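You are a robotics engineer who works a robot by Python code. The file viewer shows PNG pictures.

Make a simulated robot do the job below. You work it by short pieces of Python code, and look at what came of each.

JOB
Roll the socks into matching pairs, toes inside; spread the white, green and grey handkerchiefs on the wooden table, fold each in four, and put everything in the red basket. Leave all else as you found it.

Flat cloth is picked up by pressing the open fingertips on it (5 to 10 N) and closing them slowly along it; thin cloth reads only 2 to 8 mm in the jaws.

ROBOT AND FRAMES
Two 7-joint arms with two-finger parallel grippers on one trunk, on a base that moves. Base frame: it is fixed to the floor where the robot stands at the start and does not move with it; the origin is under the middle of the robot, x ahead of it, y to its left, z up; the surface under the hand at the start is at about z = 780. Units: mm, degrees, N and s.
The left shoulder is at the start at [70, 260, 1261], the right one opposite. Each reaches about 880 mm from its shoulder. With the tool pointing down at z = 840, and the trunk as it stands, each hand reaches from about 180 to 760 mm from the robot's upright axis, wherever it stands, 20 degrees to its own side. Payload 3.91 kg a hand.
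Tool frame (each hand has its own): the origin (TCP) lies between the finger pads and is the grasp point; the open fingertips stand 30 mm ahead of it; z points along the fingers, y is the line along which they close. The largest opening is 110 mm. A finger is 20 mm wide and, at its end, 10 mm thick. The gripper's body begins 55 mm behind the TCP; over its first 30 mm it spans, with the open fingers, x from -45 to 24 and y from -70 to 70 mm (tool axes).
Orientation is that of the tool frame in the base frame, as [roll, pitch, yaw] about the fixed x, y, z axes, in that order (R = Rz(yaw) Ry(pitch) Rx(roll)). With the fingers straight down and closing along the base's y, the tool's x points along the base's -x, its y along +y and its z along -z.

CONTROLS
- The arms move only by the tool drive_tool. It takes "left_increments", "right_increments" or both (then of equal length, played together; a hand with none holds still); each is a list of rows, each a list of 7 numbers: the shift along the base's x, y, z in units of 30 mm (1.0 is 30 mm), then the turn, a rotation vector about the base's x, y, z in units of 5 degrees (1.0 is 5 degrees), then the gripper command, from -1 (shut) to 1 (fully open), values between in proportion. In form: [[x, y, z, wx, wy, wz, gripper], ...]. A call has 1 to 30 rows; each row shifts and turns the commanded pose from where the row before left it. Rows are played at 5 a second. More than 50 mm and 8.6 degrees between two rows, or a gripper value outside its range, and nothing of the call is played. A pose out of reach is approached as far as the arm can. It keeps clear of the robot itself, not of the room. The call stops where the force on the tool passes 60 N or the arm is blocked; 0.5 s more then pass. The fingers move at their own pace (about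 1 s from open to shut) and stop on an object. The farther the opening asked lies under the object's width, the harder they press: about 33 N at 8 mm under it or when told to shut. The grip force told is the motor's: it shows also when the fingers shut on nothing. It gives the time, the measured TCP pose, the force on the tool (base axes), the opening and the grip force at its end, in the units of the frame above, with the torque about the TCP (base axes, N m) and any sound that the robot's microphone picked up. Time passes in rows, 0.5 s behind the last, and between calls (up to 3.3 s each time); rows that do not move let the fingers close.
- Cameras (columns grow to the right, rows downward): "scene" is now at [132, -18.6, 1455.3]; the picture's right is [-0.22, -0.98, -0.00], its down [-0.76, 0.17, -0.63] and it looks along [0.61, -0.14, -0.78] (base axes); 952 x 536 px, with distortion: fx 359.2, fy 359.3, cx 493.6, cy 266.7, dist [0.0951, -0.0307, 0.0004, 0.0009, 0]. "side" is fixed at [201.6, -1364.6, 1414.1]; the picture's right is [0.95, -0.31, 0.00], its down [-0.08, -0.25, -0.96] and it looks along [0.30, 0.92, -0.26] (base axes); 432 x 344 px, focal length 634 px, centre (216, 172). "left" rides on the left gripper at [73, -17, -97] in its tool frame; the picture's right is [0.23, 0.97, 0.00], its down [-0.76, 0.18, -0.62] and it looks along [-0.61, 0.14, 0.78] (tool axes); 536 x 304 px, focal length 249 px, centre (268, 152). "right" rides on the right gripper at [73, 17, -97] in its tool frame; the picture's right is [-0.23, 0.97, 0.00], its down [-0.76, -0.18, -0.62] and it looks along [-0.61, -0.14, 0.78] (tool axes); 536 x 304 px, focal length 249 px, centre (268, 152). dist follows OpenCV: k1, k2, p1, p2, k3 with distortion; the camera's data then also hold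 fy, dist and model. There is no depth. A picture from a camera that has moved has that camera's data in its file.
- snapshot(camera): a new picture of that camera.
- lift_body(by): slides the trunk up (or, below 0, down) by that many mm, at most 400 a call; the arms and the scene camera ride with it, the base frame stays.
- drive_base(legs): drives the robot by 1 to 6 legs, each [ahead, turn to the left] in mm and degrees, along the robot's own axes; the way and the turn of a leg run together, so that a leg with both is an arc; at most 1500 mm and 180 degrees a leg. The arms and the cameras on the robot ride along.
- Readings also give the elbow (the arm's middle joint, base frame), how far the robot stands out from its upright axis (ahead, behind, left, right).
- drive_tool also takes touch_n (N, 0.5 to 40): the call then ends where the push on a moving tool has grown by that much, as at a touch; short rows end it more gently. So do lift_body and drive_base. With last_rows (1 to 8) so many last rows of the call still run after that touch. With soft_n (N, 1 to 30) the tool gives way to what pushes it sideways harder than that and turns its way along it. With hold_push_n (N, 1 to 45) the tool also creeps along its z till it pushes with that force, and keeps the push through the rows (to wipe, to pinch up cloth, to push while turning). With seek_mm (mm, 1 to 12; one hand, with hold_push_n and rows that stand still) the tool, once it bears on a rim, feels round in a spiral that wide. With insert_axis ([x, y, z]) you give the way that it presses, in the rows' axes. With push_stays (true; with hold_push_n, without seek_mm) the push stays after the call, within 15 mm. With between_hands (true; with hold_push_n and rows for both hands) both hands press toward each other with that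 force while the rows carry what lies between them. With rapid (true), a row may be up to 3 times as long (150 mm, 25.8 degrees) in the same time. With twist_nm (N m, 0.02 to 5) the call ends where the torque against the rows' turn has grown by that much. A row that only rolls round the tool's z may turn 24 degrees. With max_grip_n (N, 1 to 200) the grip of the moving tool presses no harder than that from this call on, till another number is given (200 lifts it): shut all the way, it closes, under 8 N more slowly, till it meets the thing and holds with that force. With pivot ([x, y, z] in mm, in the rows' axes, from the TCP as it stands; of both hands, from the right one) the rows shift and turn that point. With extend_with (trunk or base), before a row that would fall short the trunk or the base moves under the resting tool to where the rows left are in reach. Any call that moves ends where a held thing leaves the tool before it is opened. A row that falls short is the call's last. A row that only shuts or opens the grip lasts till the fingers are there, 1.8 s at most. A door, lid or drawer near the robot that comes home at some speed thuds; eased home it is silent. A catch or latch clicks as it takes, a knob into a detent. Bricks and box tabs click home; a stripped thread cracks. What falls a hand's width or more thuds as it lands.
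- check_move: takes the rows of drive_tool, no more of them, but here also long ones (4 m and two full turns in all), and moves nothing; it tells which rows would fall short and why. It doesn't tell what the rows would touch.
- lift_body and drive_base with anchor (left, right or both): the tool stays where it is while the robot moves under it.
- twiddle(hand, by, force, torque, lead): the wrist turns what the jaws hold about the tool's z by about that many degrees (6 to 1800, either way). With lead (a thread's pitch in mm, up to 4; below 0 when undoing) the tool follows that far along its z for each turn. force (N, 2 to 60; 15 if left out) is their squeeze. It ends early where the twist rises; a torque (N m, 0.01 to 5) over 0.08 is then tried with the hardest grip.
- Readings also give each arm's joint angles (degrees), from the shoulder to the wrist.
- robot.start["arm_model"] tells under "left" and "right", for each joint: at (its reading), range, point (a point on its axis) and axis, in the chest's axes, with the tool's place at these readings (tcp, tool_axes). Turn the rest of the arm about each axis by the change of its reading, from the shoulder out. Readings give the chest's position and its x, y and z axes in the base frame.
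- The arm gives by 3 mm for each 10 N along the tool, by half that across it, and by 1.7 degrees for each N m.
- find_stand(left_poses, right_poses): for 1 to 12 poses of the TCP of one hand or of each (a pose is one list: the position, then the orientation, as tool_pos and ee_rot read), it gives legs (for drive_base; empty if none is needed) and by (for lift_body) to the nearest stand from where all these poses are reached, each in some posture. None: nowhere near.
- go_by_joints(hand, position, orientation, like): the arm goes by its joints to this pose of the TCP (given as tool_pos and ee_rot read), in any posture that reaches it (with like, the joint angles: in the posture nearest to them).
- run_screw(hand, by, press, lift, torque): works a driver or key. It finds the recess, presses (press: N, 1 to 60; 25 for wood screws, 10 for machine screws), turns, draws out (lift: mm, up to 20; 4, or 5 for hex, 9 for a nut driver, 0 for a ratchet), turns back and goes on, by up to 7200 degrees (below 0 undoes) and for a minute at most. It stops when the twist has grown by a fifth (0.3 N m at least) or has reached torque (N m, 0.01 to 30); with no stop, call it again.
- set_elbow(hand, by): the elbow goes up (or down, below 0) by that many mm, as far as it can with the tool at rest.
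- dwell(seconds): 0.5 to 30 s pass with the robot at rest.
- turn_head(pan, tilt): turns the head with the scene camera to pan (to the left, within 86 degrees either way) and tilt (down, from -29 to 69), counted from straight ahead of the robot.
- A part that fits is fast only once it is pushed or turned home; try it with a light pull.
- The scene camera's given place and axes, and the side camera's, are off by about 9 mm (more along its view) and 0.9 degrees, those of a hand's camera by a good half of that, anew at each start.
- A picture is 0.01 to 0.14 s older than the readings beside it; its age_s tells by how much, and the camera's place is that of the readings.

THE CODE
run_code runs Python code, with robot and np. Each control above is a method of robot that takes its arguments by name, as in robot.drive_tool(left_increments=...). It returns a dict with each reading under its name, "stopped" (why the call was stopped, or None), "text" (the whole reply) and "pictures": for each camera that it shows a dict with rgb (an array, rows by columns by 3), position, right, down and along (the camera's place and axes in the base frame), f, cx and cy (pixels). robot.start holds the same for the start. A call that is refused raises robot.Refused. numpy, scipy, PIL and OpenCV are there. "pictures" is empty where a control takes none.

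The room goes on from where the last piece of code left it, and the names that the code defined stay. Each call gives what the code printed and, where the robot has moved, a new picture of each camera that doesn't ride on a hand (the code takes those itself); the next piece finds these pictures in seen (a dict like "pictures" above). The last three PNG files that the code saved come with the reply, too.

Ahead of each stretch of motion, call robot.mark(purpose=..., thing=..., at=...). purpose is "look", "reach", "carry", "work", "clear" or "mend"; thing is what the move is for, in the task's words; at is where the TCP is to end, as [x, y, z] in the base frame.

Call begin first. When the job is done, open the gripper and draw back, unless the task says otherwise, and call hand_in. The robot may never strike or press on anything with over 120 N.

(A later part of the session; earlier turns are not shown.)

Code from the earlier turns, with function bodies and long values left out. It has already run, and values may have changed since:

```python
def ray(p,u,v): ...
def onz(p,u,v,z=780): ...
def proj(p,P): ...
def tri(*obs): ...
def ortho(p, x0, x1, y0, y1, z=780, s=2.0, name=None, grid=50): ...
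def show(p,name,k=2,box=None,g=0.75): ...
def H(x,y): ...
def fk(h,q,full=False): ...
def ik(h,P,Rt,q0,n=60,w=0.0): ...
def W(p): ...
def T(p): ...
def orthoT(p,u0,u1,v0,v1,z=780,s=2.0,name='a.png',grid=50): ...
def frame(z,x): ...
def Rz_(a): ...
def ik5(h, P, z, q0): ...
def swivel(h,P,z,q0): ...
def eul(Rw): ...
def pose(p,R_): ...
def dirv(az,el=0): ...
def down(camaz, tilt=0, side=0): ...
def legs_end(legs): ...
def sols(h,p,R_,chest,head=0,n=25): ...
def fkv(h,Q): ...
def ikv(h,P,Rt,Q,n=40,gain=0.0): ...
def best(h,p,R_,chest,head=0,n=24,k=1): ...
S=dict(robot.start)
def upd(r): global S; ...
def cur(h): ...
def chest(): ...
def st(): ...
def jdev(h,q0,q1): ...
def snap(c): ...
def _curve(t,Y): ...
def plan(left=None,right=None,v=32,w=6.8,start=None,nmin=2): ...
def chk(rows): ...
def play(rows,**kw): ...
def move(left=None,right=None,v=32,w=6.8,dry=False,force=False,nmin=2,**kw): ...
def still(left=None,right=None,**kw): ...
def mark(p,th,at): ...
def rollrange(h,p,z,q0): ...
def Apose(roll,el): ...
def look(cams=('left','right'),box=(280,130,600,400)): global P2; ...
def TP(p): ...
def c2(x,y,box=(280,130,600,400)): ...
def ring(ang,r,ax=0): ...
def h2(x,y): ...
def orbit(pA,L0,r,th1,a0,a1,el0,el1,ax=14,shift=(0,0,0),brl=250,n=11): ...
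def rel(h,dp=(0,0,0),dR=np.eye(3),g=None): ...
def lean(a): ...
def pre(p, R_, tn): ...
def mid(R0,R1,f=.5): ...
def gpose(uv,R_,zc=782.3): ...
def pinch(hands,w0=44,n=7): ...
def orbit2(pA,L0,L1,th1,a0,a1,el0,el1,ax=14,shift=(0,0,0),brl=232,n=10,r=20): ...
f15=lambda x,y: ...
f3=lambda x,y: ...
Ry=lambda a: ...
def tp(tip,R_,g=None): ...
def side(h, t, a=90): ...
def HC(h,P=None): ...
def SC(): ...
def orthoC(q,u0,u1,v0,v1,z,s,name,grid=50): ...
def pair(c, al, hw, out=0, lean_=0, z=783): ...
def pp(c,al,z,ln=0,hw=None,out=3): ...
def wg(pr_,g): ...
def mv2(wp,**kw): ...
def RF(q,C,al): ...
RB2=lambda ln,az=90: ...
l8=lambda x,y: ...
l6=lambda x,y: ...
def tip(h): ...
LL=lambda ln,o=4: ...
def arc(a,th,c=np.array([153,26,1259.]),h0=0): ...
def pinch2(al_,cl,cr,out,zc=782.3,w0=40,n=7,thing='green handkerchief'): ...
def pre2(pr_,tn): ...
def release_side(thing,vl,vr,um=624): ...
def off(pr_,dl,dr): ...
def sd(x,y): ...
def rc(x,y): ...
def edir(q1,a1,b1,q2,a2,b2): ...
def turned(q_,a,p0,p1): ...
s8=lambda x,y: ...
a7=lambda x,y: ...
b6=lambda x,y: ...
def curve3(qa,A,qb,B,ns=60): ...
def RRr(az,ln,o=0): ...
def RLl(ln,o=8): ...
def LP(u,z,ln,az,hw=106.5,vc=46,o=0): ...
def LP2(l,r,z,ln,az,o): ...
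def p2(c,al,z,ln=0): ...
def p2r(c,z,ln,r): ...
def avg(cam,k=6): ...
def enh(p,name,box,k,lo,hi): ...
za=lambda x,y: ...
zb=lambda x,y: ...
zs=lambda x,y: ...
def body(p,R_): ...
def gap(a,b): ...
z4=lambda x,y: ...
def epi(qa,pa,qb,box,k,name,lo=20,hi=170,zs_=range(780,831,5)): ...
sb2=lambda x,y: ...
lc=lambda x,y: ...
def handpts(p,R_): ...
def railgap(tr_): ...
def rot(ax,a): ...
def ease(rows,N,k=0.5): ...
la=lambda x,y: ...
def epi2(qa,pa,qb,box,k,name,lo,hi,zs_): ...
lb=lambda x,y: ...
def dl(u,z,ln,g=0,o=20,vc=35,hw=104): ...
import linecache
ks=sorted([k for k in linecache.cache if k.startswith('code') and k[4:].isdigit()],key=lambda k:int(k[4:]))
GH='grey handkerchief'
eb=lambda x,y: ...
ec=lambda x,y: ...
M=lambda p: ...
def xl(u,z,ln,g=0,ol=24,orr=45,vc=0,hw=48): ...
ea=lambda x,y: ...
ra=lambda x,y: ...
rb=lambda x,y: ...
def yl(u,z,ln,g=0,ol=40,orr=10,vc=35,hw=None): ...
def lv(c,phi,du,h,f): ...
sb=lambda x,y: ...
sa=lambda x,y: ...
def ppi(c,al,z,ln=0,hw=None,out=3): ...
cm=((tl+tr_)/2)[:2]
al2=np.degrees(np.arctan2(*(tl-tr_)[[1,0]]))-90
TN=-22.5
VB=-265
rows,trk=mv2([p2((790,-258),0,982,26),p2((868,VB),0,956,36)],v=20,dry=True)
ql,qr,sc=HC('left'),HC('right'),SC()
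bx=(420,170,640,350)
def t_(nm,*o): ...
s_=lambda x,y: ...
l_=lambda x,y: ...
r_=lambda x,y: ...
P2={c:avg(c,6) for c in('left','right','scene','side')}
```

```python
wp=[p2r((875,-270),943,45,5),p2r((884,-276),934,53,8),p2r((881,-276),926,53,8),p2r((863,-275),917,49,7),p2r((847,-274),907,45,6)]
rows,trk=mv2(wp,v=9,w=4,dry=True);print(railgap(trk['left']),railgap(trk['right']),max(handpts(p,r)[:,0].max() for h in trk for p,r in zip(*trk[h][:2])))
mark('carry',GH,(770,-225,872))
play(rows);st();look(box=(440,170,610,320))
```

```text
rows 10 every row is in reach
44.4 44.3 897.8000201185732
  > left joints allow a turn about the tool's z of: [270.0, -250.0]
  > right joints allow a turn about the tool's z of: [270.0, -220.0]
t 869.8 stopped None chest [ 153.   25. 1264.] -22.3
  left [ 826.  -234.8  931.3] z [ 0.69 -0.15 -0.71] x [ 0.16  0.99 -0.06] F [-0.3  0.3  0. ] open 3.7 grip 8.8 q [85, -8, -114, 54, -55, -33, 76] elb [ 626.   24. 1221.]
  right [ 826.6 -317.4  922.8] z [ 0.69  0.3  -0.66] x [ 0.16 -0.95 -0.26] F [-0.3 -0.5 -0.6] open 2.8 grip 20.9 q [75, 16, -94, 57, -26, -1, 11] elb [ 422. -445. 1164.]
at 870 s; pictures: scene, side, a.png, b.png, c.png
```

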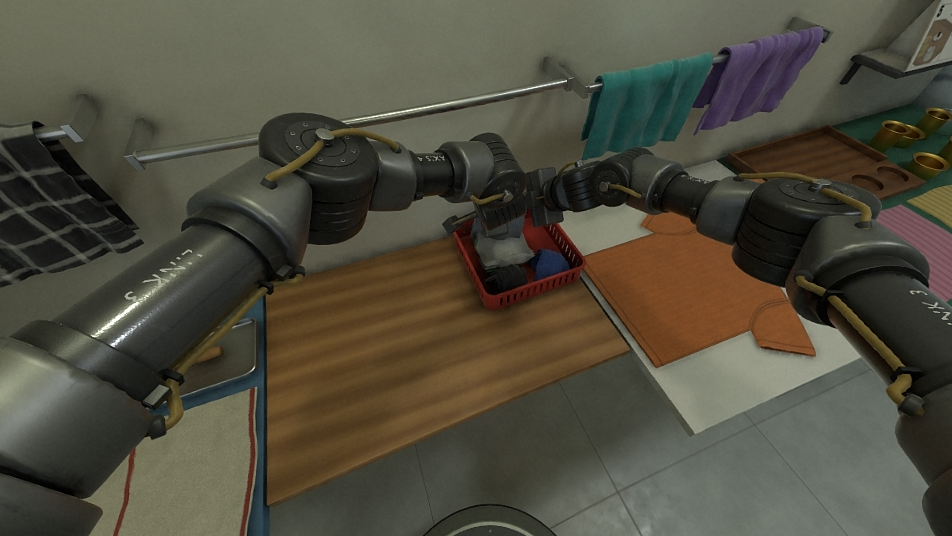

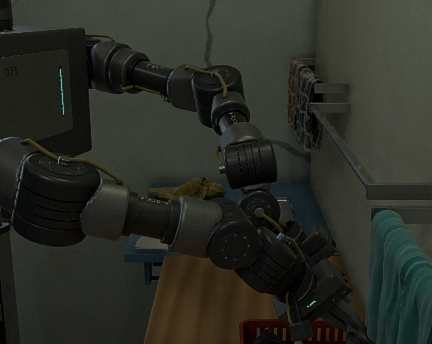

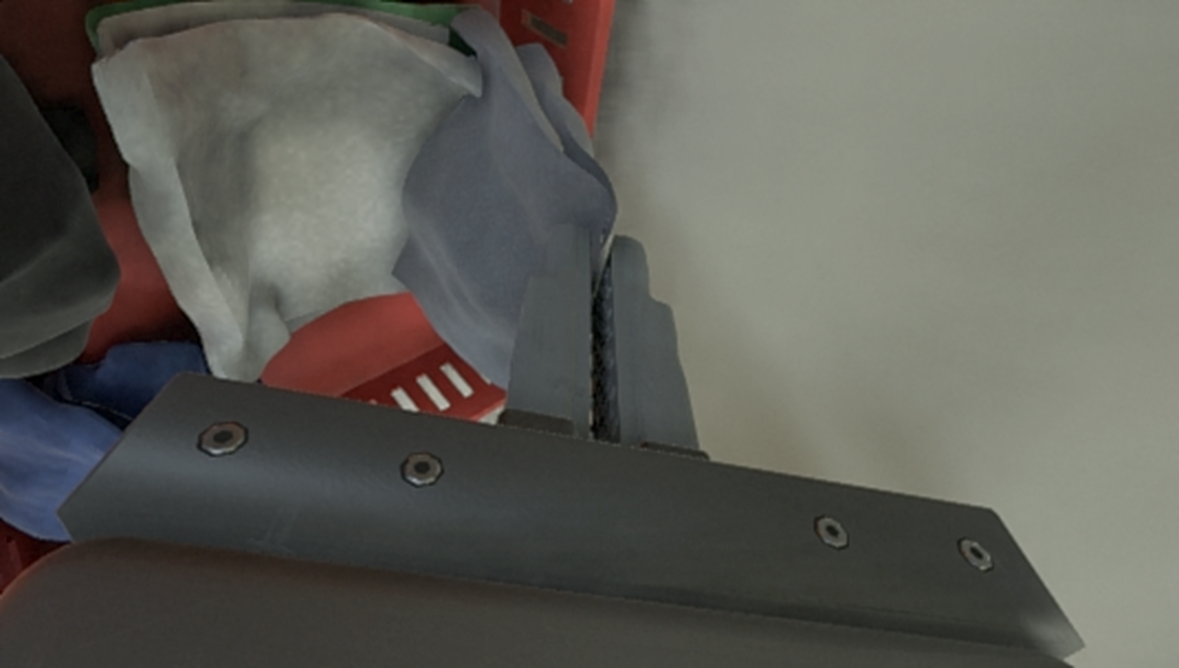

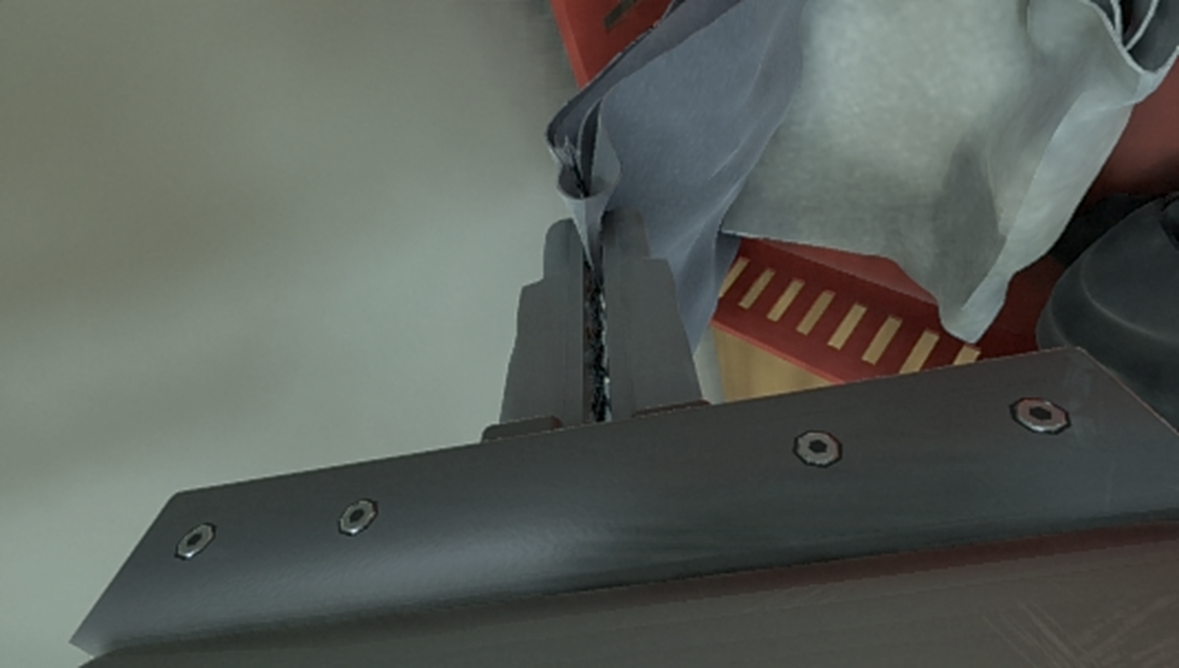

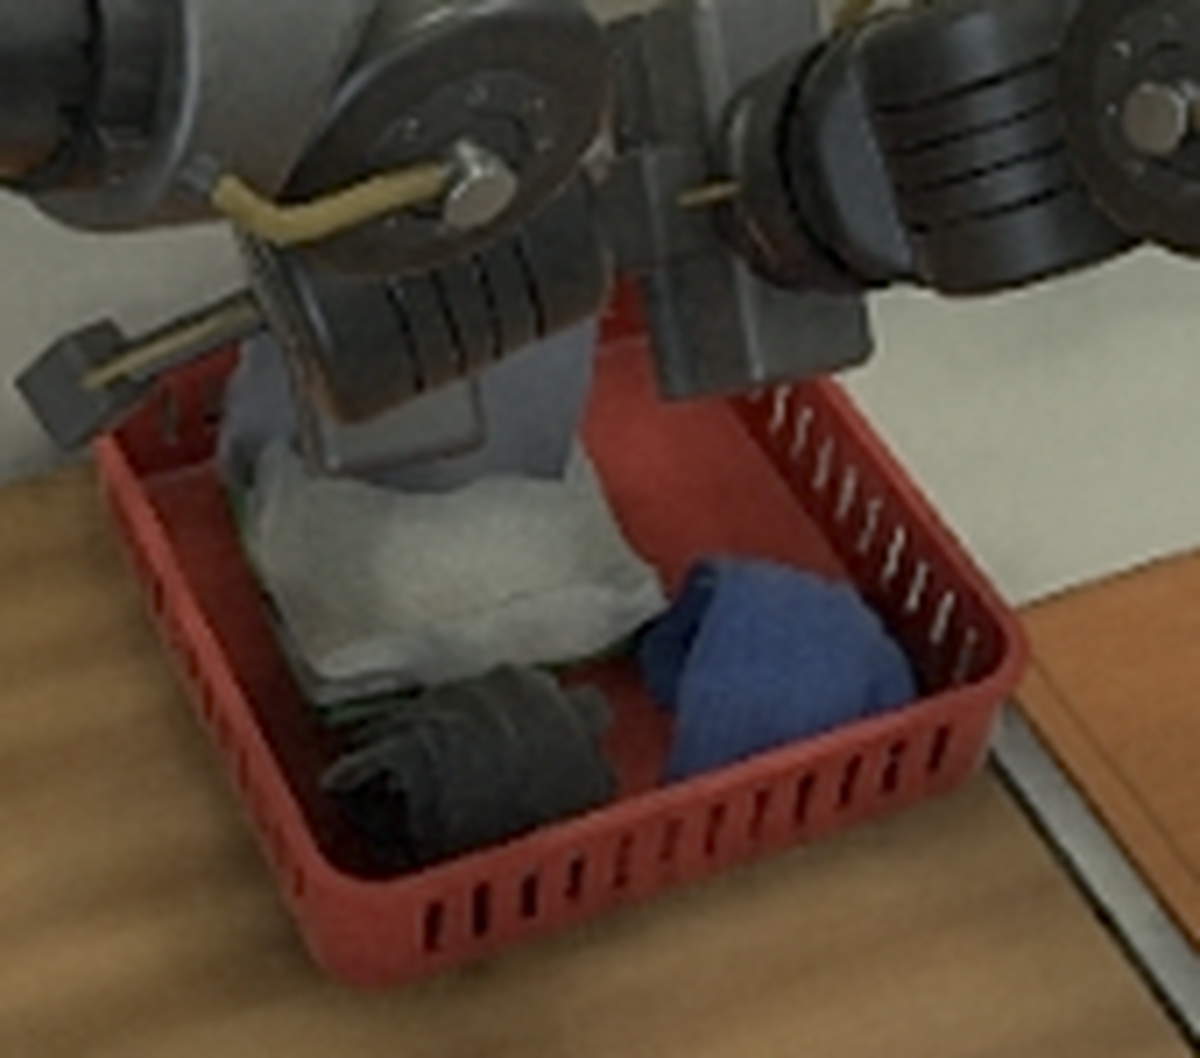

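```python
P2={c:avg(c,8) for c in('left','right','scene','side')}
ql,qr,sc=HC('left'),HC('right'),SC();bx=(440,170,610,320)
t_('G BR',s_(562,478),l_(392,272));t_('G mid',s_(420,492),l_(403,195));t_('W far L',l_(480,96),r_(722,232));t_('G BL',l_(452,25),r_(738,245))
print(tip('left'),tip('right'))
enh(P2['left'],'a.png',(155,0,295,190),6,25,170);enh(P2['right'],'b.png',(240,0,400,170),6.5,25,150);enh(P2['scene'],'c.png',(462,205,542,275),13,25,120)
```

```text
G BR [ 842. -327.  794.] [0.5, 0.5]
G mid [ 841. -272.  813.] [2.5, 2.5]
W far L [ 865. -231.  834.] [0.2, 0.2]
G BL [ 863. -213.  823.] [1.7, 1.7]
[ 846.55149235 -239.41220227  909.97252512] [ 847.24250666 -308.34705635  903.01888614]
at 870 s; pictures: a.png, b.png, c.png
```

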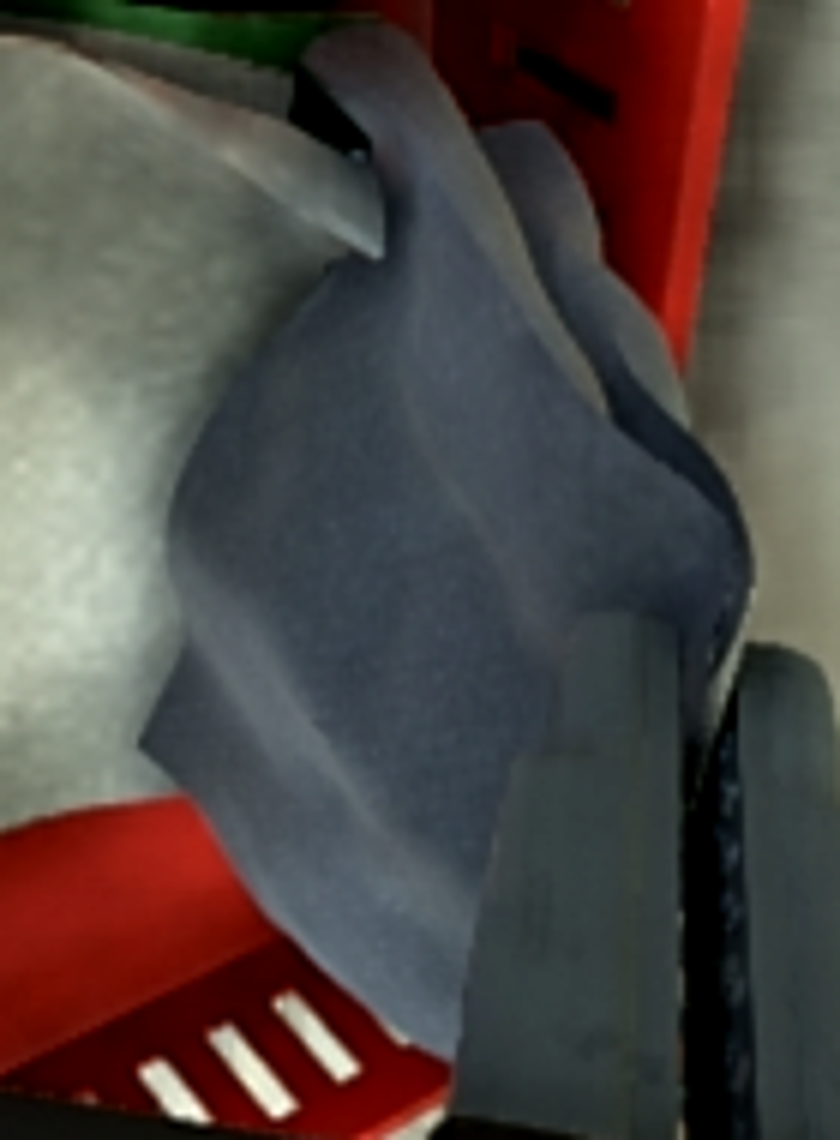

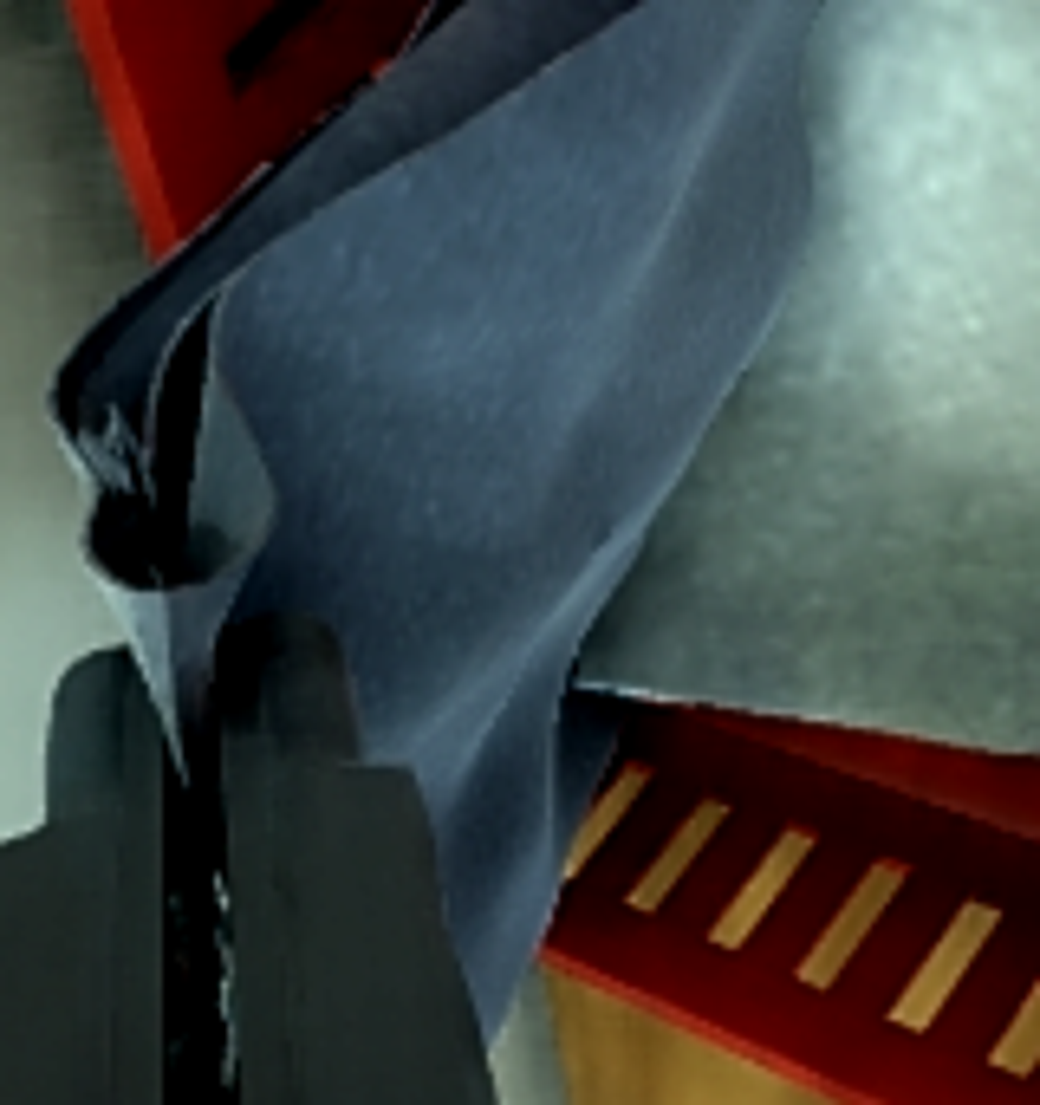

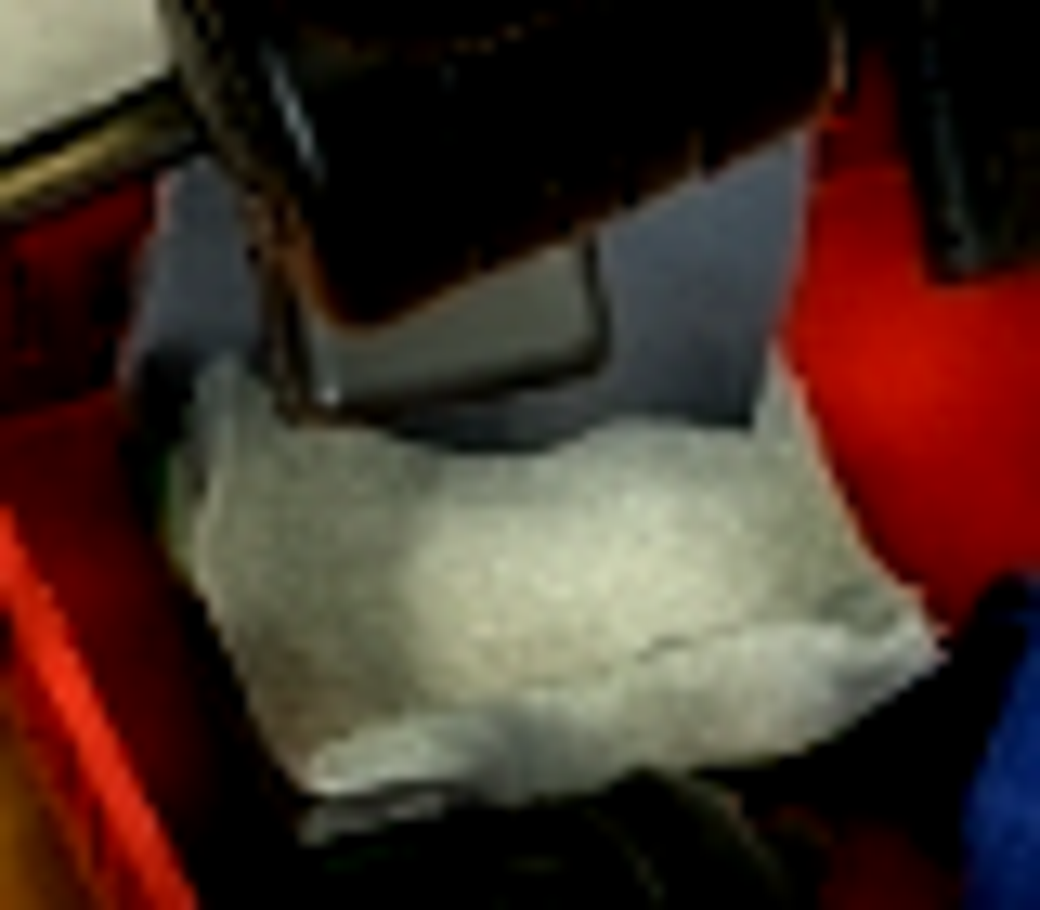

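```python
wp=[p2r((855,-274),916,47,7),p2r((872,-276),919,51,8),p2r((885,-277),914,53,8),p2r((884,-277),904,53,8),p2r((868,-276),900,50,8),p2r((850,-275),894,46,7)]
mark('carry',GH,(770,-225,872))
mv2(wp,v=8,w=4);st();look(box=(440,170,610,320))
```

```text
> left joints allow a turn about the tool's z of: [270.0, -250.0]
  > right joints allow a turn about the tool's z of: [270.0, -220.0]
t 873.0 stopped None chest [ 153.   25. 1263.] -22.3
  left [ 828.8 -236.8  919.7] z [ 0.7  -0.13 -0.7 ] x [ 0.16  0.99 -0.03] F [-0.6  0.4  0.1] open 3.7 grip 8.4 q [83, -10, -114, 50, -54, -34, 73] elb [ 618.   16. 1208.]
  right [ 828.6 -318.3  909.3] z [ 0.7   0.31 -0.64] x [ 0.16 -0.95 -0.28] F [-0.3 -1.  -0.5] open 2.8 grip 21.0 q [73, 15, -96, 55, -23, 1, 11] elb [ 422. -442. 1154.]
at 873 s; pictures: scene, side, a.png, b.png, c.png
```

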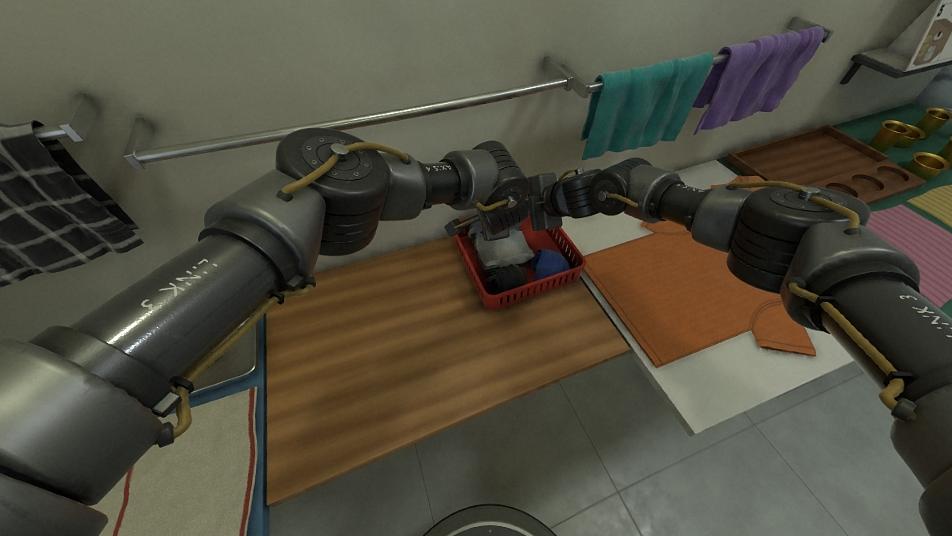

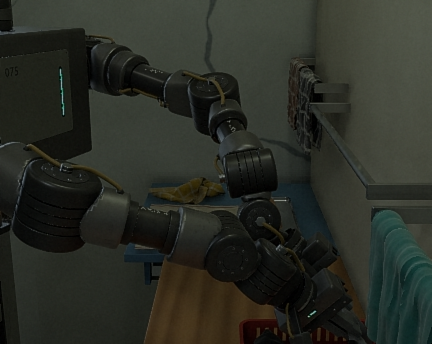

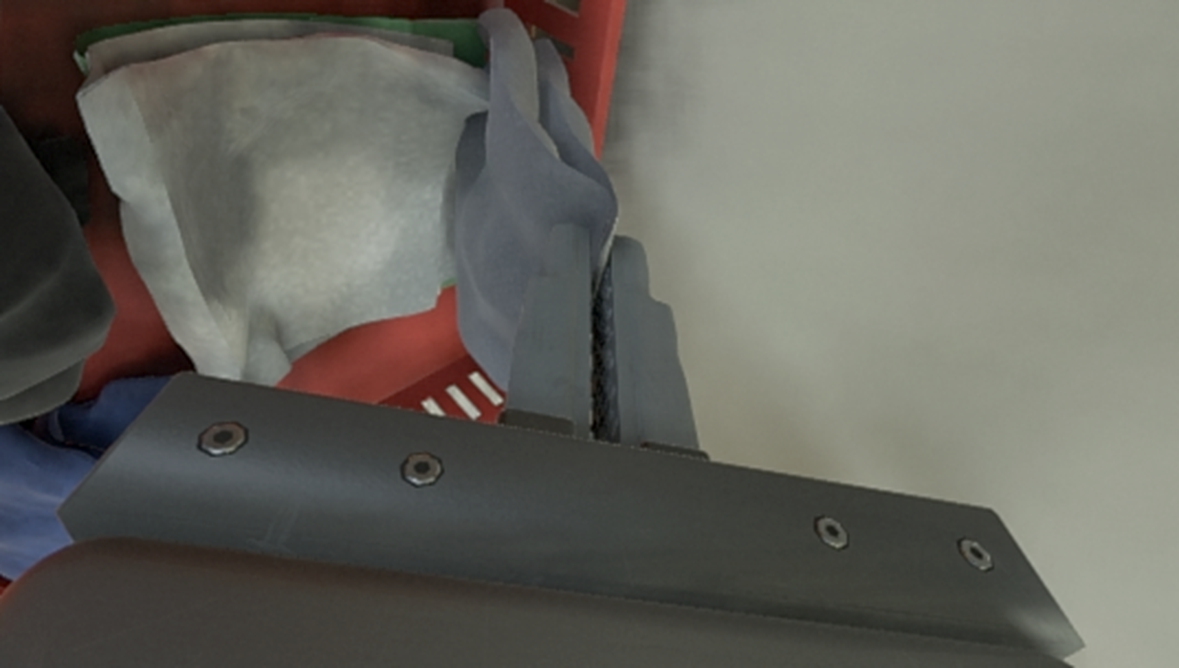

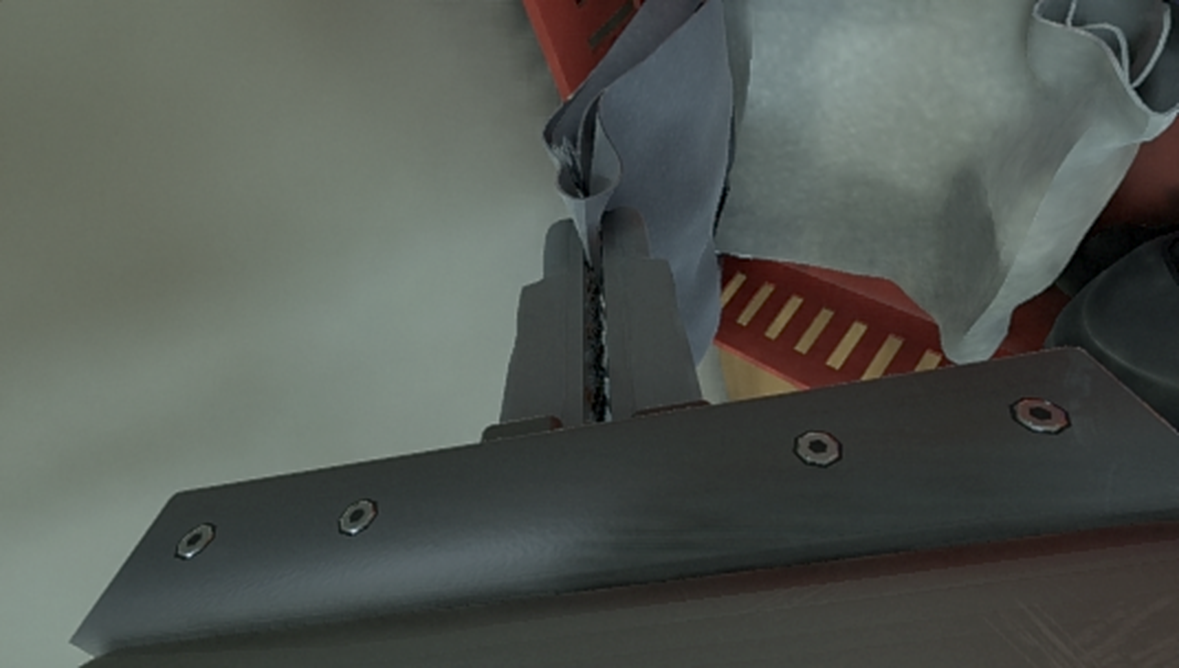

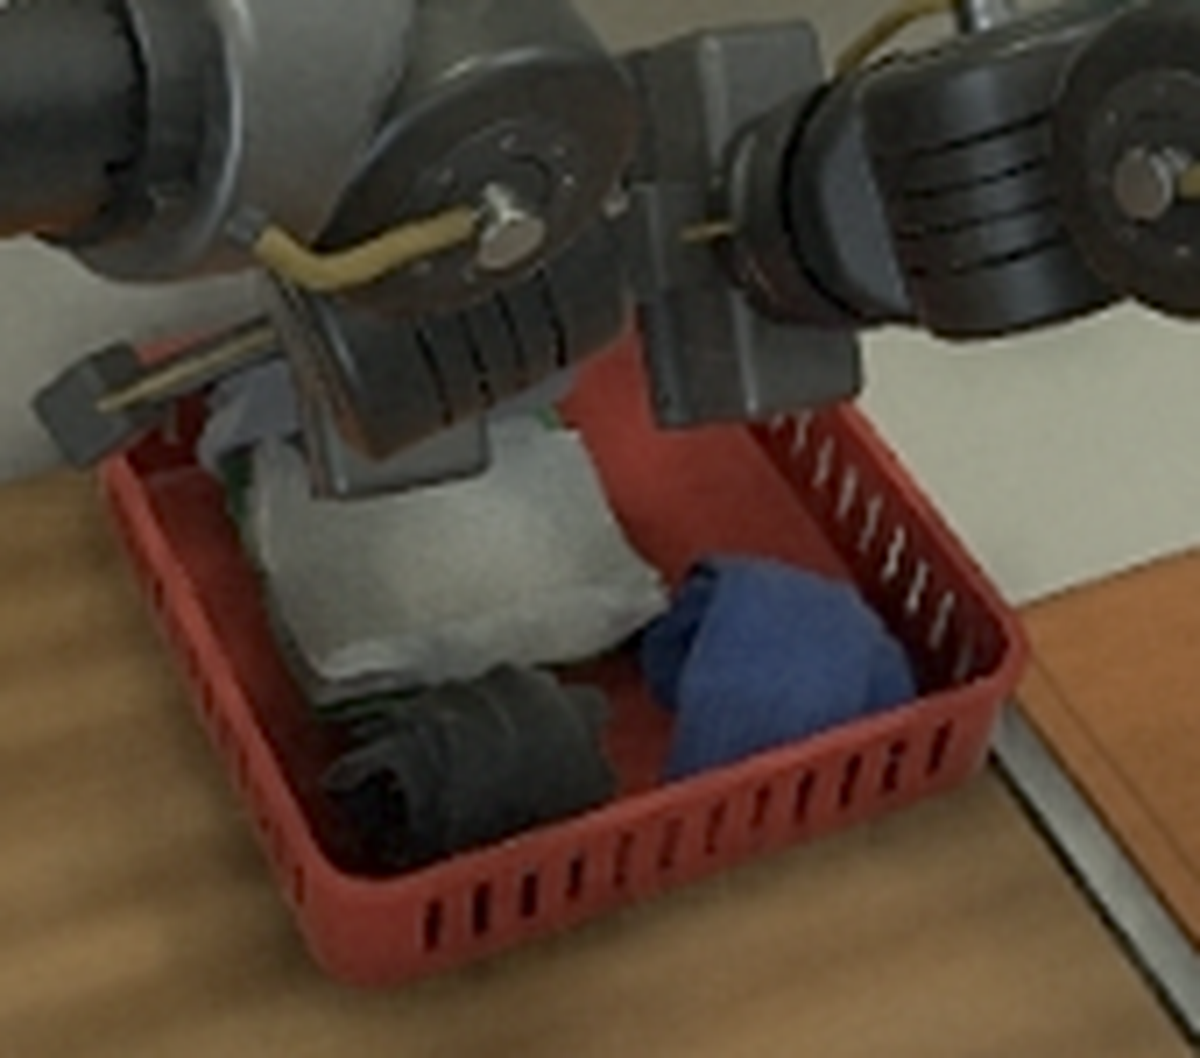

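```python
P2={c:avg(c,8) for c in('left','right','scene','side')}
enh(P2['left'],'a.png',(170,0,295,180),6.3,25,170);enh(P2['right'],'b.png',(240,0,370,170),6.5,15,140)
ql,qr=HC('left'),HC('right')
for z in(800,810,820,830):print(z,onz(ql,*h2(470,114),z).round(),onz(ql,*h2(456,160),z).round(),((proj(qr,onz(ql,*h2(470,114),z))[0]+.5)*2.2).round(),((proj(qr,onz(ql,*h2(456,160),z))[0]+.5)*2.2).round())
```

```text
800 [ 881. -249.  800.] [ 874. -266.  800.] [725. 157.] [736. 127.]
810 [ 874. -243.  810.] [ 868. -259.  810.] [727. 188.] [737. 162.]
820 [ 867. -237.  820.] [ 861. -252.  820.] [728. 219.] [738. 197.]
830 [ 860. -231.  830.] [ 854. -246.  830.] [730. 250.] [740. 232.]
at 873 s; pictures: a.png, b.png
```

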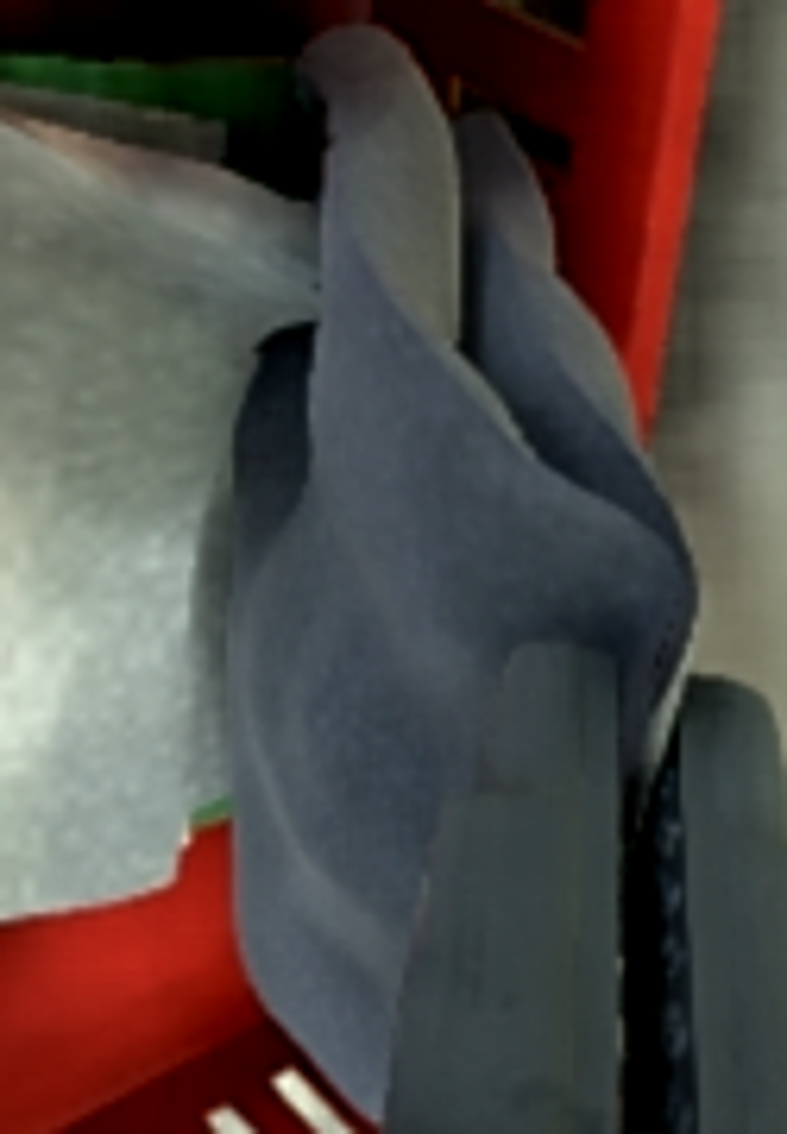

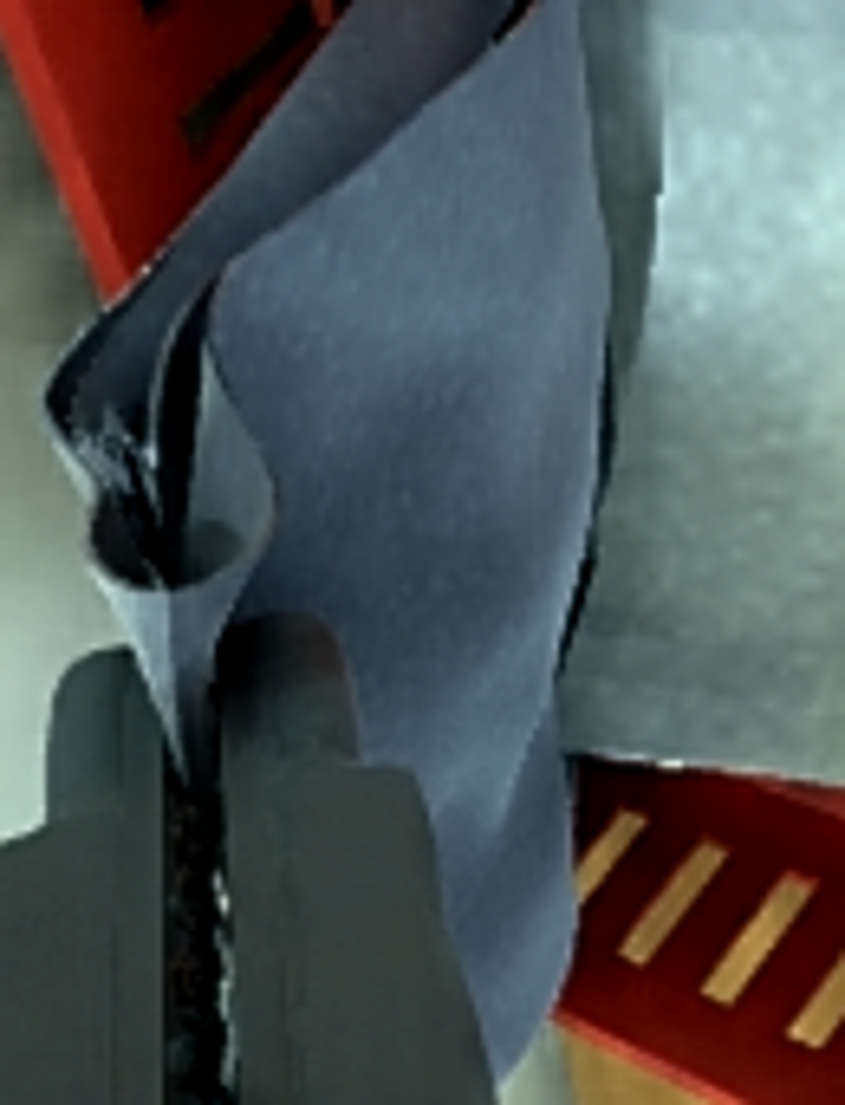

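```python
mv2([p2r((831,-273),891,41,7),p2r((813,-271),882,35,6),p2r((797,-269),866,29,5)],v=9,w=4);st();look(box=(440,170,610,320))
```

```text
> left joints allow a turn about the tool's z of: [280.0, -240.0]
  > right joints allow a turn about the tool's z of: [270.0, -220.0]
t 875.1 stopped None chest [ 153.   26. 1264.] -22.3
  left [ 783.5 -230.   894.8] z [ 0.47 -0.15 -0.87] x [ 0.11  0.99 -0.12] F [-0.4  0.5  0.1] open 3.7 grip 8.3 q [82, -7, -107, 53, -59, -23, 77] elb [ 628.   32. 1204.]
  right [ 783.5 -311.9  887.6] z [ 0.47  0.3  -0.83] x [ 0.11 -0.95 -0.28] F [-0.5 -0.5 -0.5] open 2.8 grip 21.0 q [77, 13, -98, 54, -41, 4, 17] elb [ 436. -432. 1177.]
at 875 s; pictures: scene, side, a.png, b.png, c.png
```

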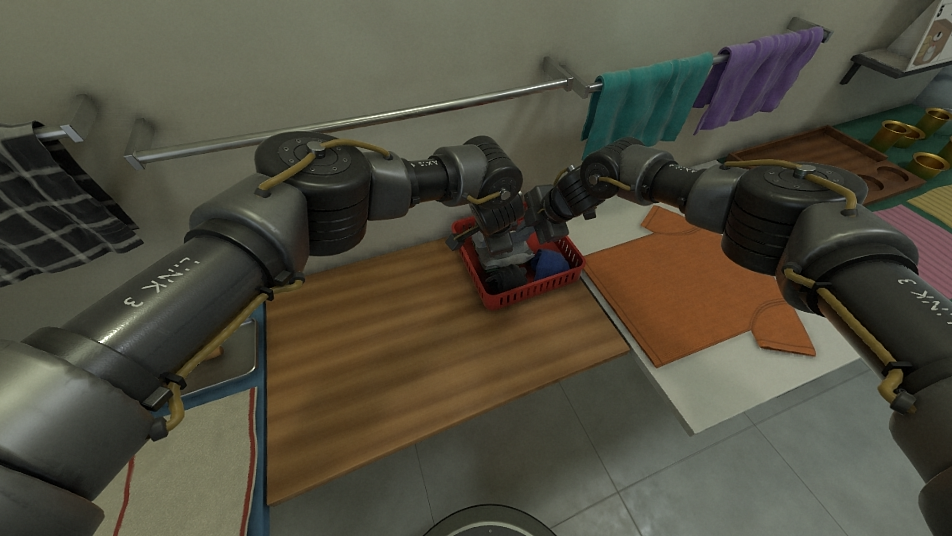

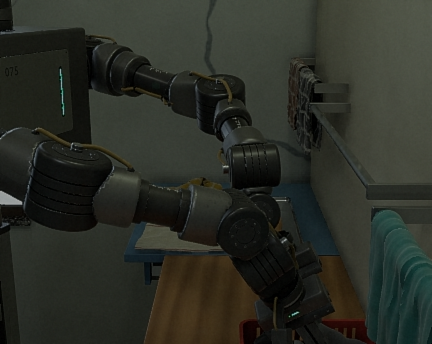

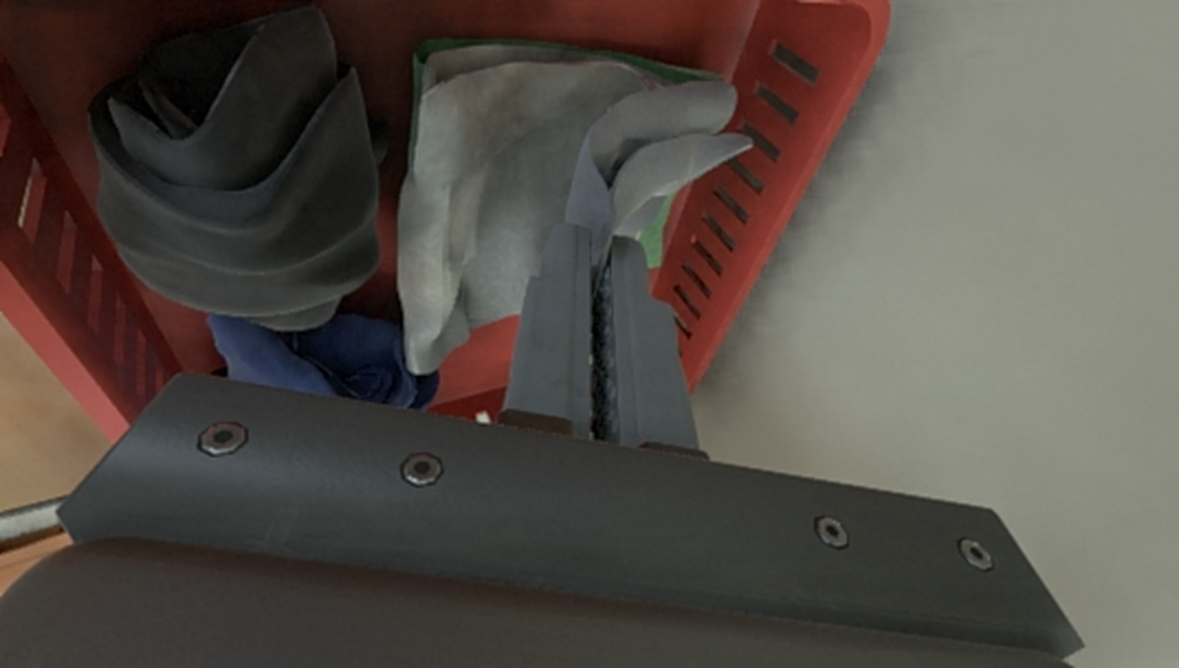

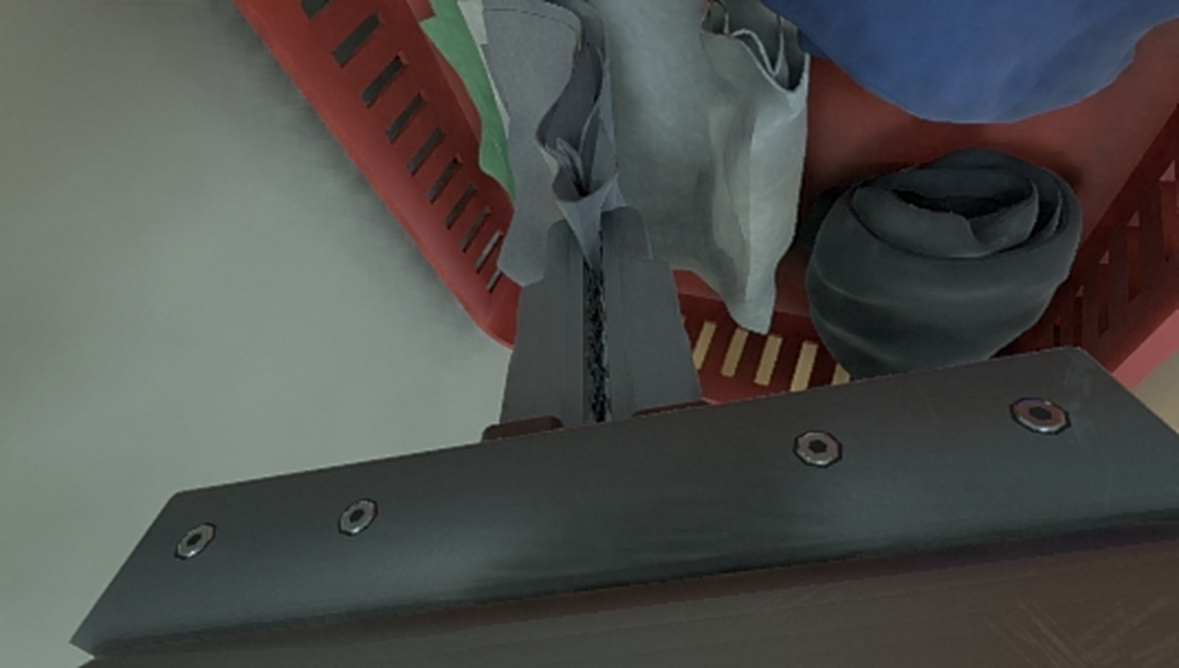

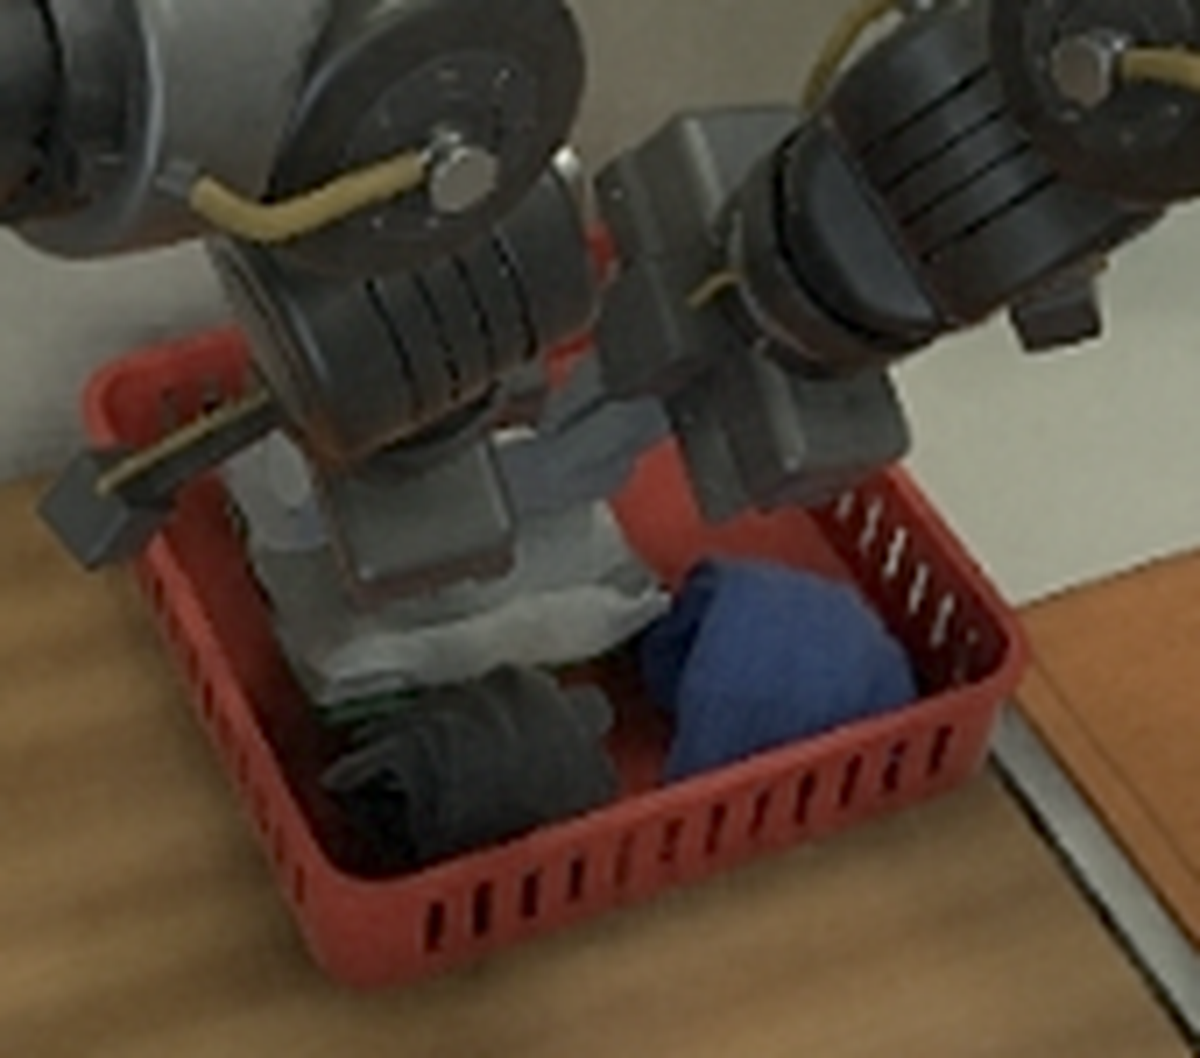

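```python
P2={c:avg(c,6) for c in('left','right','scene','side')}
ql,qr,sc=HC('left'),HC('right'),SC()
t_('G top far L',l_(752,142),r_(520,285));t_('G top far L',l_(752,142),r_(500,270));t_('W near R',l_(418,375),r_(770,85));t_('W near L',l_(422,100),r_(765,333))
for z in(800,810,820):print(z,'G far R',onz(qr,*h2(484,10),z).round(),'mid',onz(qr,*h2(508,130),z).round())
o,r=ray(ql,*h2(450,220))
for z in(810,820,830,840):X=o+r*(z-o[2])/r[2];print('crest',X.round(),((proj(qr,X)[0]+.5)*2.2).round())
o,r=ray(ql,*h2(378,200))
for z in(810,820,830,840):X=o+r*(z-o[2])/r[2];print('dark far',X.round(),((proj(qr,X)[0]+.5)*2.2).round())
enh(P2['left'],'a.png',(165,10,355,185),5.5,20,160);enh(P2['right'],'b.png',(185,0,385,165),5.5,15,150)
```

```text
G top far L [ 875. -224.  836.] [1.2, 1.2]
G top far L [ 884. -229.  831.] [1.3, 1.3]
W near R [ 762. -324.  826.] [2.3, 2.3]
W near L [ 765. -211.  824.] [0.0, 0.0]
800 G far R [ 862. -329.  800.] mid [ 874. -282.  800.]
810 G far R [ 853. -334.  810.] mid [ 864. -290.  810.]
820 G far R [ 844. -340.  820.] mid [ 855. -299.  820.]
crest [ 777. -262.  810.] [743. 215.]
crest [ 774. -254.  820.] [744. 253.]
crest [ 771. -246.  830.] [745. 290.]
crest [ 768. -238.  840.] [746. 327.]
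dark far [ 754. -250.  810.] [810. 247.]
dark far [ 753. -243.  820.] [806. 283.]
dark far [ 751. -236.  830.] [803. 318.]
dark far [ 749. -229.  840.] [799. 353.]
at 876 s; pictures: a.png, b.png
```

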